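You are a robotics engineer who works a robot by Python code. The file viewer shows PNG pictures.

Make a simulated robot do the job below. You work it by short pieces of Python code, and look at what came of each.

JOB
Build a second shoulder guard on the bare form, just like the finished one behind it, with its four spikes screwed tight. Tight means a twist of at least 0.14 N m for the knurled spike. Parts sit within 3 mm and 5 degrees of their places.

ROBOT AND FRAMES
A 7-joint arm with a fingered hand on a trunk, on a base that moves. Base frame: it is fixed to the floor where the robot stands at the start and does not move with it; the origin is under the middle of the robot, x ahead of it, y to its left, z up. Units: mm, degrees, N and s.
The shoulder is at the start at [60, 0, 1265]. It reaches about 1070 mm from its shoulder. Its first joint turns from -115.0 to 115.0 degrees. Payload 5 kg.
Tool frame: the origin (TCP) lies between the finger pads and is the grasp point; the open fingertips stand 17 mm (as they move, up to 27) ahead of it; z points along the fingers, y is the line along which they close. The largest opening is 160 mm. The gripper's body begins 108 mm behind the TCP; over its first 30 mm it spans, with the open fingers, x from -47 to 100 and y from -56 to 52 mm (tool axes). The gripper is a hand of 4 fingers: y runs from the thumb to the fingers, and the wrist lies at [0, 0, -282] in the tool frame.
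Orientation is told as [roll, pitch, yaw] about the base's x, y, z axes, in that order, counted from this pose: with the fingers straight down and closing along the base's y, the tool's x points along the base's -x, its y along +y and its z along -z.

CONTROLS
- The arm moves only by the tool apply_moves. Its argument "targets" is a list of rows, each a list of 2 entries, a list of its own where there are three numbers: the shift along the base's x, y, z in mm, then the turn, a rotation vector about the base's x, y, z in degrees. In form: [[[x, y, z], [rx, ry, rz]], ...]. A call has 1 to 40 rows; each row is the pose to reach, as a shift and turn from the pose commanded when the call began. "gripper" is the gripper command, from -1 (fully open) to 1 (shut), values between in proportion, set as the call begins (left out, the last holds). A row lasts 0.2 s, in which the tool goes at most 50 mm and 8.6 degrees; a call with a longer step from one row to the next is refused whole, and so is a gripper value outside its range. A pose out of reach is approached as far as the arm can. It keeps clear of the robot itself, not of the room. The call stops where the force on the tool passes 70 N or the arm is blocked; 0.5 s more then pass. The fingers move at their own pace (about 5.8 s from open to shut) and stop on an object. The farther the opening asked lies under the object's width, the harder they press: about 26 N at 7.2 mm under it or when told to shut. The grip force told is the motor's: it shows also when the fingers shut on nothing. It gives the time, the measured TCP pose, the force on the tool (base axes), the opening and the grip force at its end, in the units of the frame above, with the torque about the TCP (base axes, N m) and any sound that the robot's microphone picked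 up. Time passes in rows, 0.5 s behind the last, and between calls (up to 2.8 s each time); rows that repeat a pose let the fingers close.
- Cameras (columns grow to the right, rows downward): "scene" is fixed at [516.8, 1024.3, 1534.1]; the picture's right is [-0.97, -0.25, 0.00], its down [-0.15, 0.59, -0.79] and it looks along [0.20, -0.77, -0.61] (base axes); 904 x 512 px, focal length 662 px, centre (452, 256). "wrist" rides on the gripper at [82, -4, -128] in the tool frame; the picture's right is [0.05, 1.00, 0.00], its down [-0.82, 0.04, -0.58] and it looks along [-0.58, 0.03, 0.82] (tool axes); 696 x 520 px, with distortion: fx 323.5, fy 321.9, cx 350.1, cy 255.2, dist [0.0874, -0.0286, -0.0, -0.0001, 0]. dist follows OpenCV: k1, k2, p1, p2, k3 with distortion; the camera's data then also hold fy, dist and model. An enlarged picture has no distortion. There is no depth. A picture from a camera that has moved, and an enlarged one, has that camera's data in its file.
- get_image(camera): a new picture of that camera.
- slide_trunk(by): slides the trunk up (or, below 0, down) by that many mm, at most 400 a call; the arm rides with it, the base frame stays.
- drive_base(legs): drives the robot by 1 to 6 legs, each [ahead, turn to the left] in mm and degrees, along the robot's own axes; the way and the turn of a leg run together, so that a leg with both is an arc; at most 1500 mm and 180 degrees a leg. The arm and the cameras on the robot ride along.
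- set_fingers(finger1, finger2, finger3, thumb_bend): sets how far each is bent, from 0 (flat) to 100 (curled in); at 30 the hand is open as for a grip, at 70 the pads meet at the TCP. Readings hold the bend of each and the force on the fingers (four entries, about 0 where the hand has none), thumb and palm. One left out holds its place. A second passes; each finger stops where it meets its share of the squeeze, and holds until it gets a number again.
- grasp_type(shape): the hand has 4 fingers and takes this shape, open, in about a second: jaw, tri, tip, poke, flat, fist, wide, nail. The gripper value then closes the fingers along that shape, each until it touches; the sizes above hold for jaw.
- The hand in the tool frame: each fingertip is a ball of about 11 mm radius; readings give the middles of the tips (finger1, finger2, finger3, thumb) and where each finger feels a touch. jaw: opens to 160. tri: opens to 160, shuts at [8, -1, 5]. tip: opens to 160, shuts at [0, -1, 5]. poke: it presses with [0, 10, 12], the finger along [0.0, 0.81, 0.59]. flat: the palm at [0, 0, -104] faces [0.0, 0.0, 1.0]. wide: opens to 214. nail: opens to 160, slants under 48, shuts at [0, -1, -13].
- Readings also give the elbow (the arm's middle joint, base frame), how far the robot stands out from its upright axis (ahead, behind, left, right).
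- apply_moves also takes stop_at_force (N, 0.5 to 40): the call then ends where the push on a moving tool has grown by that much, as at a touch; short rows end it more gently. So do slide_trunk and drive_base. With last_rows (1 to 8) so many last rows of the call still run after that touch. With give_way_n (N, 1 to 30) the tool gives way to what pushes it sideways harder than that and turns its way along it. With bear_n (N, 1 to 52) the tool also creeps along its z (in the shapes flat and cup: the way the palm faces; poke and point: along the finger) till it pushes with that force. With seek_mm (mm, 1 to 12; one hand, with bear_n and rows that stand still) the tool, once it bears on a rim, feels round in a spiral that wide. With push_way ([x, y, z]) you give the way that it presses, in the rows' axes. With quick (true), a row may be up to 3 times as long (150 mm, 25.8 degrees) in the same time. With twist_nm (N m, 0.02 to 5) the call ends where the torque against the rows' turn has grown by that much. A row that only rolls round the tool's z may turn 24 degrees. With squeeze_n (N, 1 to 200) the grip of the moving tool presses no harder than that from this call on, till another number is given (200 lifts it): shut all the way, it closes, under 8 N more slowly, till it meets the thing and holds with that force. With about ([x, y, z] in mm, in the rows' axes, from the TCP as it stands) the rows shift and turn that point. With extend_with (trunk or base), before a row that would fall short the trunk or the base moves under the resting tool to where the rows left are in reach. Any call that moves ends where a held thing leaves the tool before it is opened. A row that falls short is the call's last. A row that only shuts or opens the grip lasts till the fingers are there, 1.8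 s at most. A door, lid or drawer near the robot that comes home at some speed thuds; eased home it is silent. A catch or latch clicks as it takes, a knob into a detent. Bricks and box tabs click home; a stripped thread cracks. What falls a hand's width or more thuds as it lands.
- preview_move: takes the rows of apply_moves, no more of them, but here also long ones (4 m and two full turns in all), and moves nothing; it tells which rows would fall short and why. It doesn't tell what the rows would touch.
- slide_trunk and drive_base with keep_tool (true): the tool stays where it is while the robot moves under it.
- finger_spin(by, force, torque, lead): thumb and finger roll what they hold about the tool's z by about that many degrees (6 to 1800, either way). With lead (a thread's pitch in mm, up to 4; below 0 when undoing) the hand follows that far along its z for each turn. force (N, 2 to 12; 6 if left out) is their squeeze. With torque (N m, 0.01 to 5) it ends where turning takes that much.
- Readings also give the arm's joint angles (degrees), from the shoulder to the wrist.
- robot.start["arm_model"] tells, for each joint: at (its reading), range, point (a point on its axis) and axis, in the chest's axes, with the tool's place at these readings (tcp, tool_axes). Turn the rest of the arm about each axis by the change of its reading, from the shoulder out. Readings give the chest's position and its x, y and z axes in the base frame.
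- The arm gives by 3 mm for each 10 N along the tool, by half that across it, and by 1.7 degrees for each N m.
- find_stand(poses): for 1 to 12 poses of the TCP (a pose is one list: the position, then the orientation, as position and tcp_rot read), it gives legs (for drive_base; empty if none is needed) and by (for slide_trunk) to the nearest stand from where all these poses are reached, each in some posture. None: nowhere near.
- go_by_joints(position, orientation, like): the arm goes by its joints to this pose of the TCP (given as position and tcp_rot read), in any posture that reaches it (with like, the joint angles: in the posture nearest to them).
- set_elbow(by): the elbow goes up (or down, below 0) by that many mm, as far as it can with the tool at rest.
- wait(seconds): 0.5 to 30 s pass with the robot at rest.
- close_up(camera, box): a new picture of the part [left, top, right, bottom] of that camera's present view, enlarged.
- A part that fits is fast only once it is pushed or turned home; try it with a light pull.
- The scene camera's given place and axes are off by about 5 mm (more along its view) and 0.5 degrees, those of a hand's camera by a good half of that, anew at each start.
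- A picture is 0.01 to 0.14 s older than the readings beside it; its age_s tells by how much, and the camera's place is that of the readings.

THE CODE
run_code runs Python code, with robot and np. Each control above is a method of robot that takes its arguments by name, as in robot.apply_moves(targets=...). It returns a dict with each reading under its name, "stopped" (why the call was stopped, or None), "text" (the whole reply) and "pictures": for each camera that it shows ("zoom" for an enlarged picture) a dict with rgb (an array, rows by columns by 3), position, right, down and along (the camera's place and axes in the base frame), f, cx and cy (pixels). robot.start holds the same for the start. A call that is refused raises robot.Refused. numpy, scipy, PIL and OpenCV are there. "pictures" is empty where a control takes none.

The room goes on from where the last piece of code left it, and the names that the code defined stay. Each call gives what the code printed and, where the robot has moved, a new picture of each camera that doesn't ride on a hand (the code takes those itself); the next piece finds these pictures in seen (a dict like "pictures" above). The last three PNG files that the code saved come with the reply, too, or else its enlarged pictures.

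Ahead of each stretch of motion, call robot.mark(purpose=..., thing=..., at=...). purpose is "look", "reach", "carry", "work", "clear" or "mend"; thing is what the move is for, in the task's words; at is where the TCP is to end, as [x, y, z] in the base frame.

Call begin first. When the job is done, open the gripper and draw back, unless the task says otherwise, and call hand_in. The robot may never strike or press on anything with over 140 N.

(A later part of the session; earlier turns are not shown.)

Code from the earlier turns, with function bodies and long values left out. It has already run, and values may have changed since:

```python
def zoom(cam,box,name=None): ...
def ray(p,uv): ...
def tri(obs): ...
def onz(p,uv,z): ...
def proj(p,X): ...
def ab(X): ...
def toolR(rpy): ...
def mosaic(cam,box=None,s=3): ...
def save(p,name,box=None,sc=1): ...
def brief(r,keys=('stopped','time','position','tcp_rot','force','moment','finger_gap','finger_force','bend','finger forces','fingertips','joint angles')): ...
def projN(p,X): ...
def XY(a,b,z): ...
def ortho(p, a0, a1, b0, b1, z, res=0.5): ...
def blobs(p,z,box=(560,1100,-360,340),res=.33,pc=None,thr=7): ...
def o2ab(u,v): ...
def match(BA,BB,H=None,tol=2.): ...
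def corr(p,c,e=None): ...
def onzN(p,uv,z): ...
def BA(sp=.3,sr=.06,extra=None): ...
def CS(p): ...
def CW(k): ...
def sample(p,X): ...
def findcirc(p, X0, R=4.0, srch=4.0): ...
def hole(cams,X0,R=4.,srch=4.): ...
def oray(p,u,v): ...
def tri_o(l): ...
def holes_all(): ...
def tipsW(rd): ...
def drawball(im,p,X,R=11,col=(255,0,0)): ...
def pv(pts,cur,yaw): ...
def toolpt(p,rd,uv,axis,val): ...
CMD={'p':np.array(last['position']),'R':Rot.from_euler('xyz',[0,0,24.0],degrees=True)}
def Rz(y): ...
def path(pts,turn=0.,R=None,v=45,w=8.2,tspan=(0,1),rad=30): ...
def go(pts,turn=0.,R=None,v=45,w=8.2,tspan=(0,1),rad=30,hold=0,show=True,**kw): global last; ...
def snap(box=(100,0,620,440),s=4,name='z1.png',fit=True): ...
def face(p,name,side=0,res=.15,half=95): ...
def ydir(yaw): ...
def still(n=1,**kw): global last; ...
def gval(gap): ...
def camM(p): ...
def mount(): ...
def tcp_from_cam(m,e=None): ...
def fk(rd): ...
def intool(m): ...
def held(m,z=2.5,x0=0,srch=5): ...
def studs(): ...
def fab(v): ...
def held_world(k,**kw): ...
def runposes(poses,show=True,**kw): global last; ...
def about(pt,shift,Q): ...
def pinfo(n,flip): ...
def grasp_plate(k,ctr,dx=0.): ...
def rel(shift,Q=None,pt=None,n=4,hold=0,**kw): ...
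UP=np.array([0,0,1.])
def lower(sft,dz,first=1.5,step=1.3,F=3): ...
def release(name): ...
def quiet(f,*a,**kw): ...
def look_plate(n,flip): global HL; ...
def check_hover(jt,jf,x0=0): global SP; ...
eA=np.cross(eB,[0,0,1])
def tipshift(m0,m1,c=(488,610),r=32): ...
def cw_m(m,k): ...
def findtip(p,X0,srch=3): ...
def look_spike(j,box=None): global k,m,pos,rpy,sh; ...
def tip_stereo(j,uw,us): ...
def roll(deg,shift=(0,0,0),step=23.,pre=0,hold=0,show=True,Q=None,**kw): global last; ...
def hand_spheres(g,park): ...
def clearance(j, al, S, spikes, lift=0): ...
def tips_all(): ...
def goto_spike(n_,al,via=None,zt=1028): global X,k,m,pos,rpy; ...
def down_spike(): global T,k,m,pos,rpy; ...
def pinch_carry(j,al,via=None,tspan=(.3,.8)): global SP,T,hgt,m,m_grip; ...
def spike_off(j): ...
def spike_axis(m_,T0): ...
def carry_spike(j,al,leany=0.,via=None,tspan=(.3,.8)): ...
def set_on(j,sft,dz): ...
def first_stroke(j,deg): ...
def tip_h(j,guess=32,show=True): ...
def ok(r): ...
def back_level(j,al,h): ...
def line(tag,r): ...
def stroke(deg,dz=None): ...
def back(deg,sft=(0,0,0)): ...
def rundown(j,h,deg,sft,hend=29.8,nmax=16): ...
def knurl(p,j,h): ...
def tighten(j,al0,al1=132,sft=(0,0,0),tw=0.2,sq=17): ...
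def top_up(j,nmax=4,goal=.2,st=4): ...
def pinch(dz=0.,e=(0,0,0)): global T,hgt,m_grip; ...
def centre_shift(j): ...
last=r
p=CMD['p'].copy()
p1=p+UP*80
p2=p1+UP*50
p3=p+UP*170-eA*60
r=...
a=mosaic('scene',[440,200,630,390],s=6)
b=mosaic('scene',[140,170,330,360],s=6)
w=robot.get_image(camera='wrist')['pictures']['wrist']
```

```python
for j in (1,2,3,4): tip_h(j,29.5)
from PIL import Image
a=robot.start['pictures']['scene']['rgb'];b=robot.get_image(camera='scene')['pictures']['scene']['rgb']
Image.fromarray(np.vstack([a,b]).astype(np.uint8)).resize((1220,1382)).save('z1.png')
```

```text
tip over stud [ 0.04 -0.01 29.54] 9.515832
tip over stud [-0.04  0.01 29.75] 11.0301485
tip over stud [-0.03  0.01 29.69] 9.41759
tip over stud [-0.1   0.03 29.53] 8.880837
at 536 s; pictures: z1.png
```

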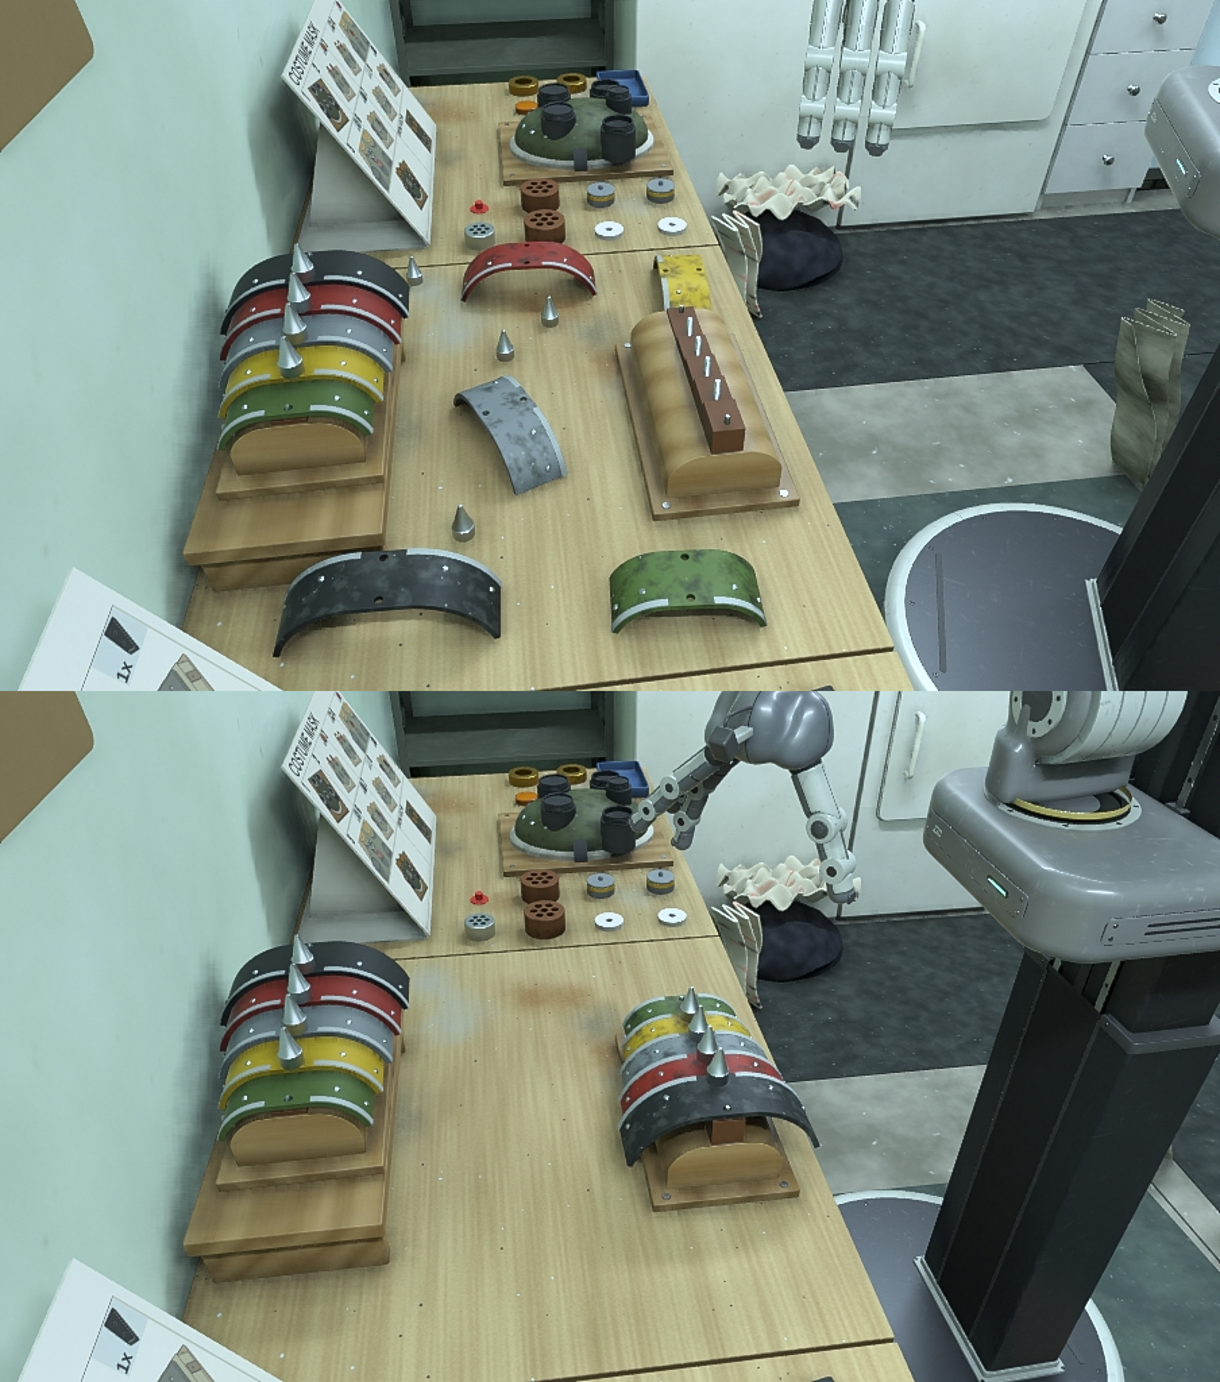

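Request:
hand_in()

```text
Handed in.
```

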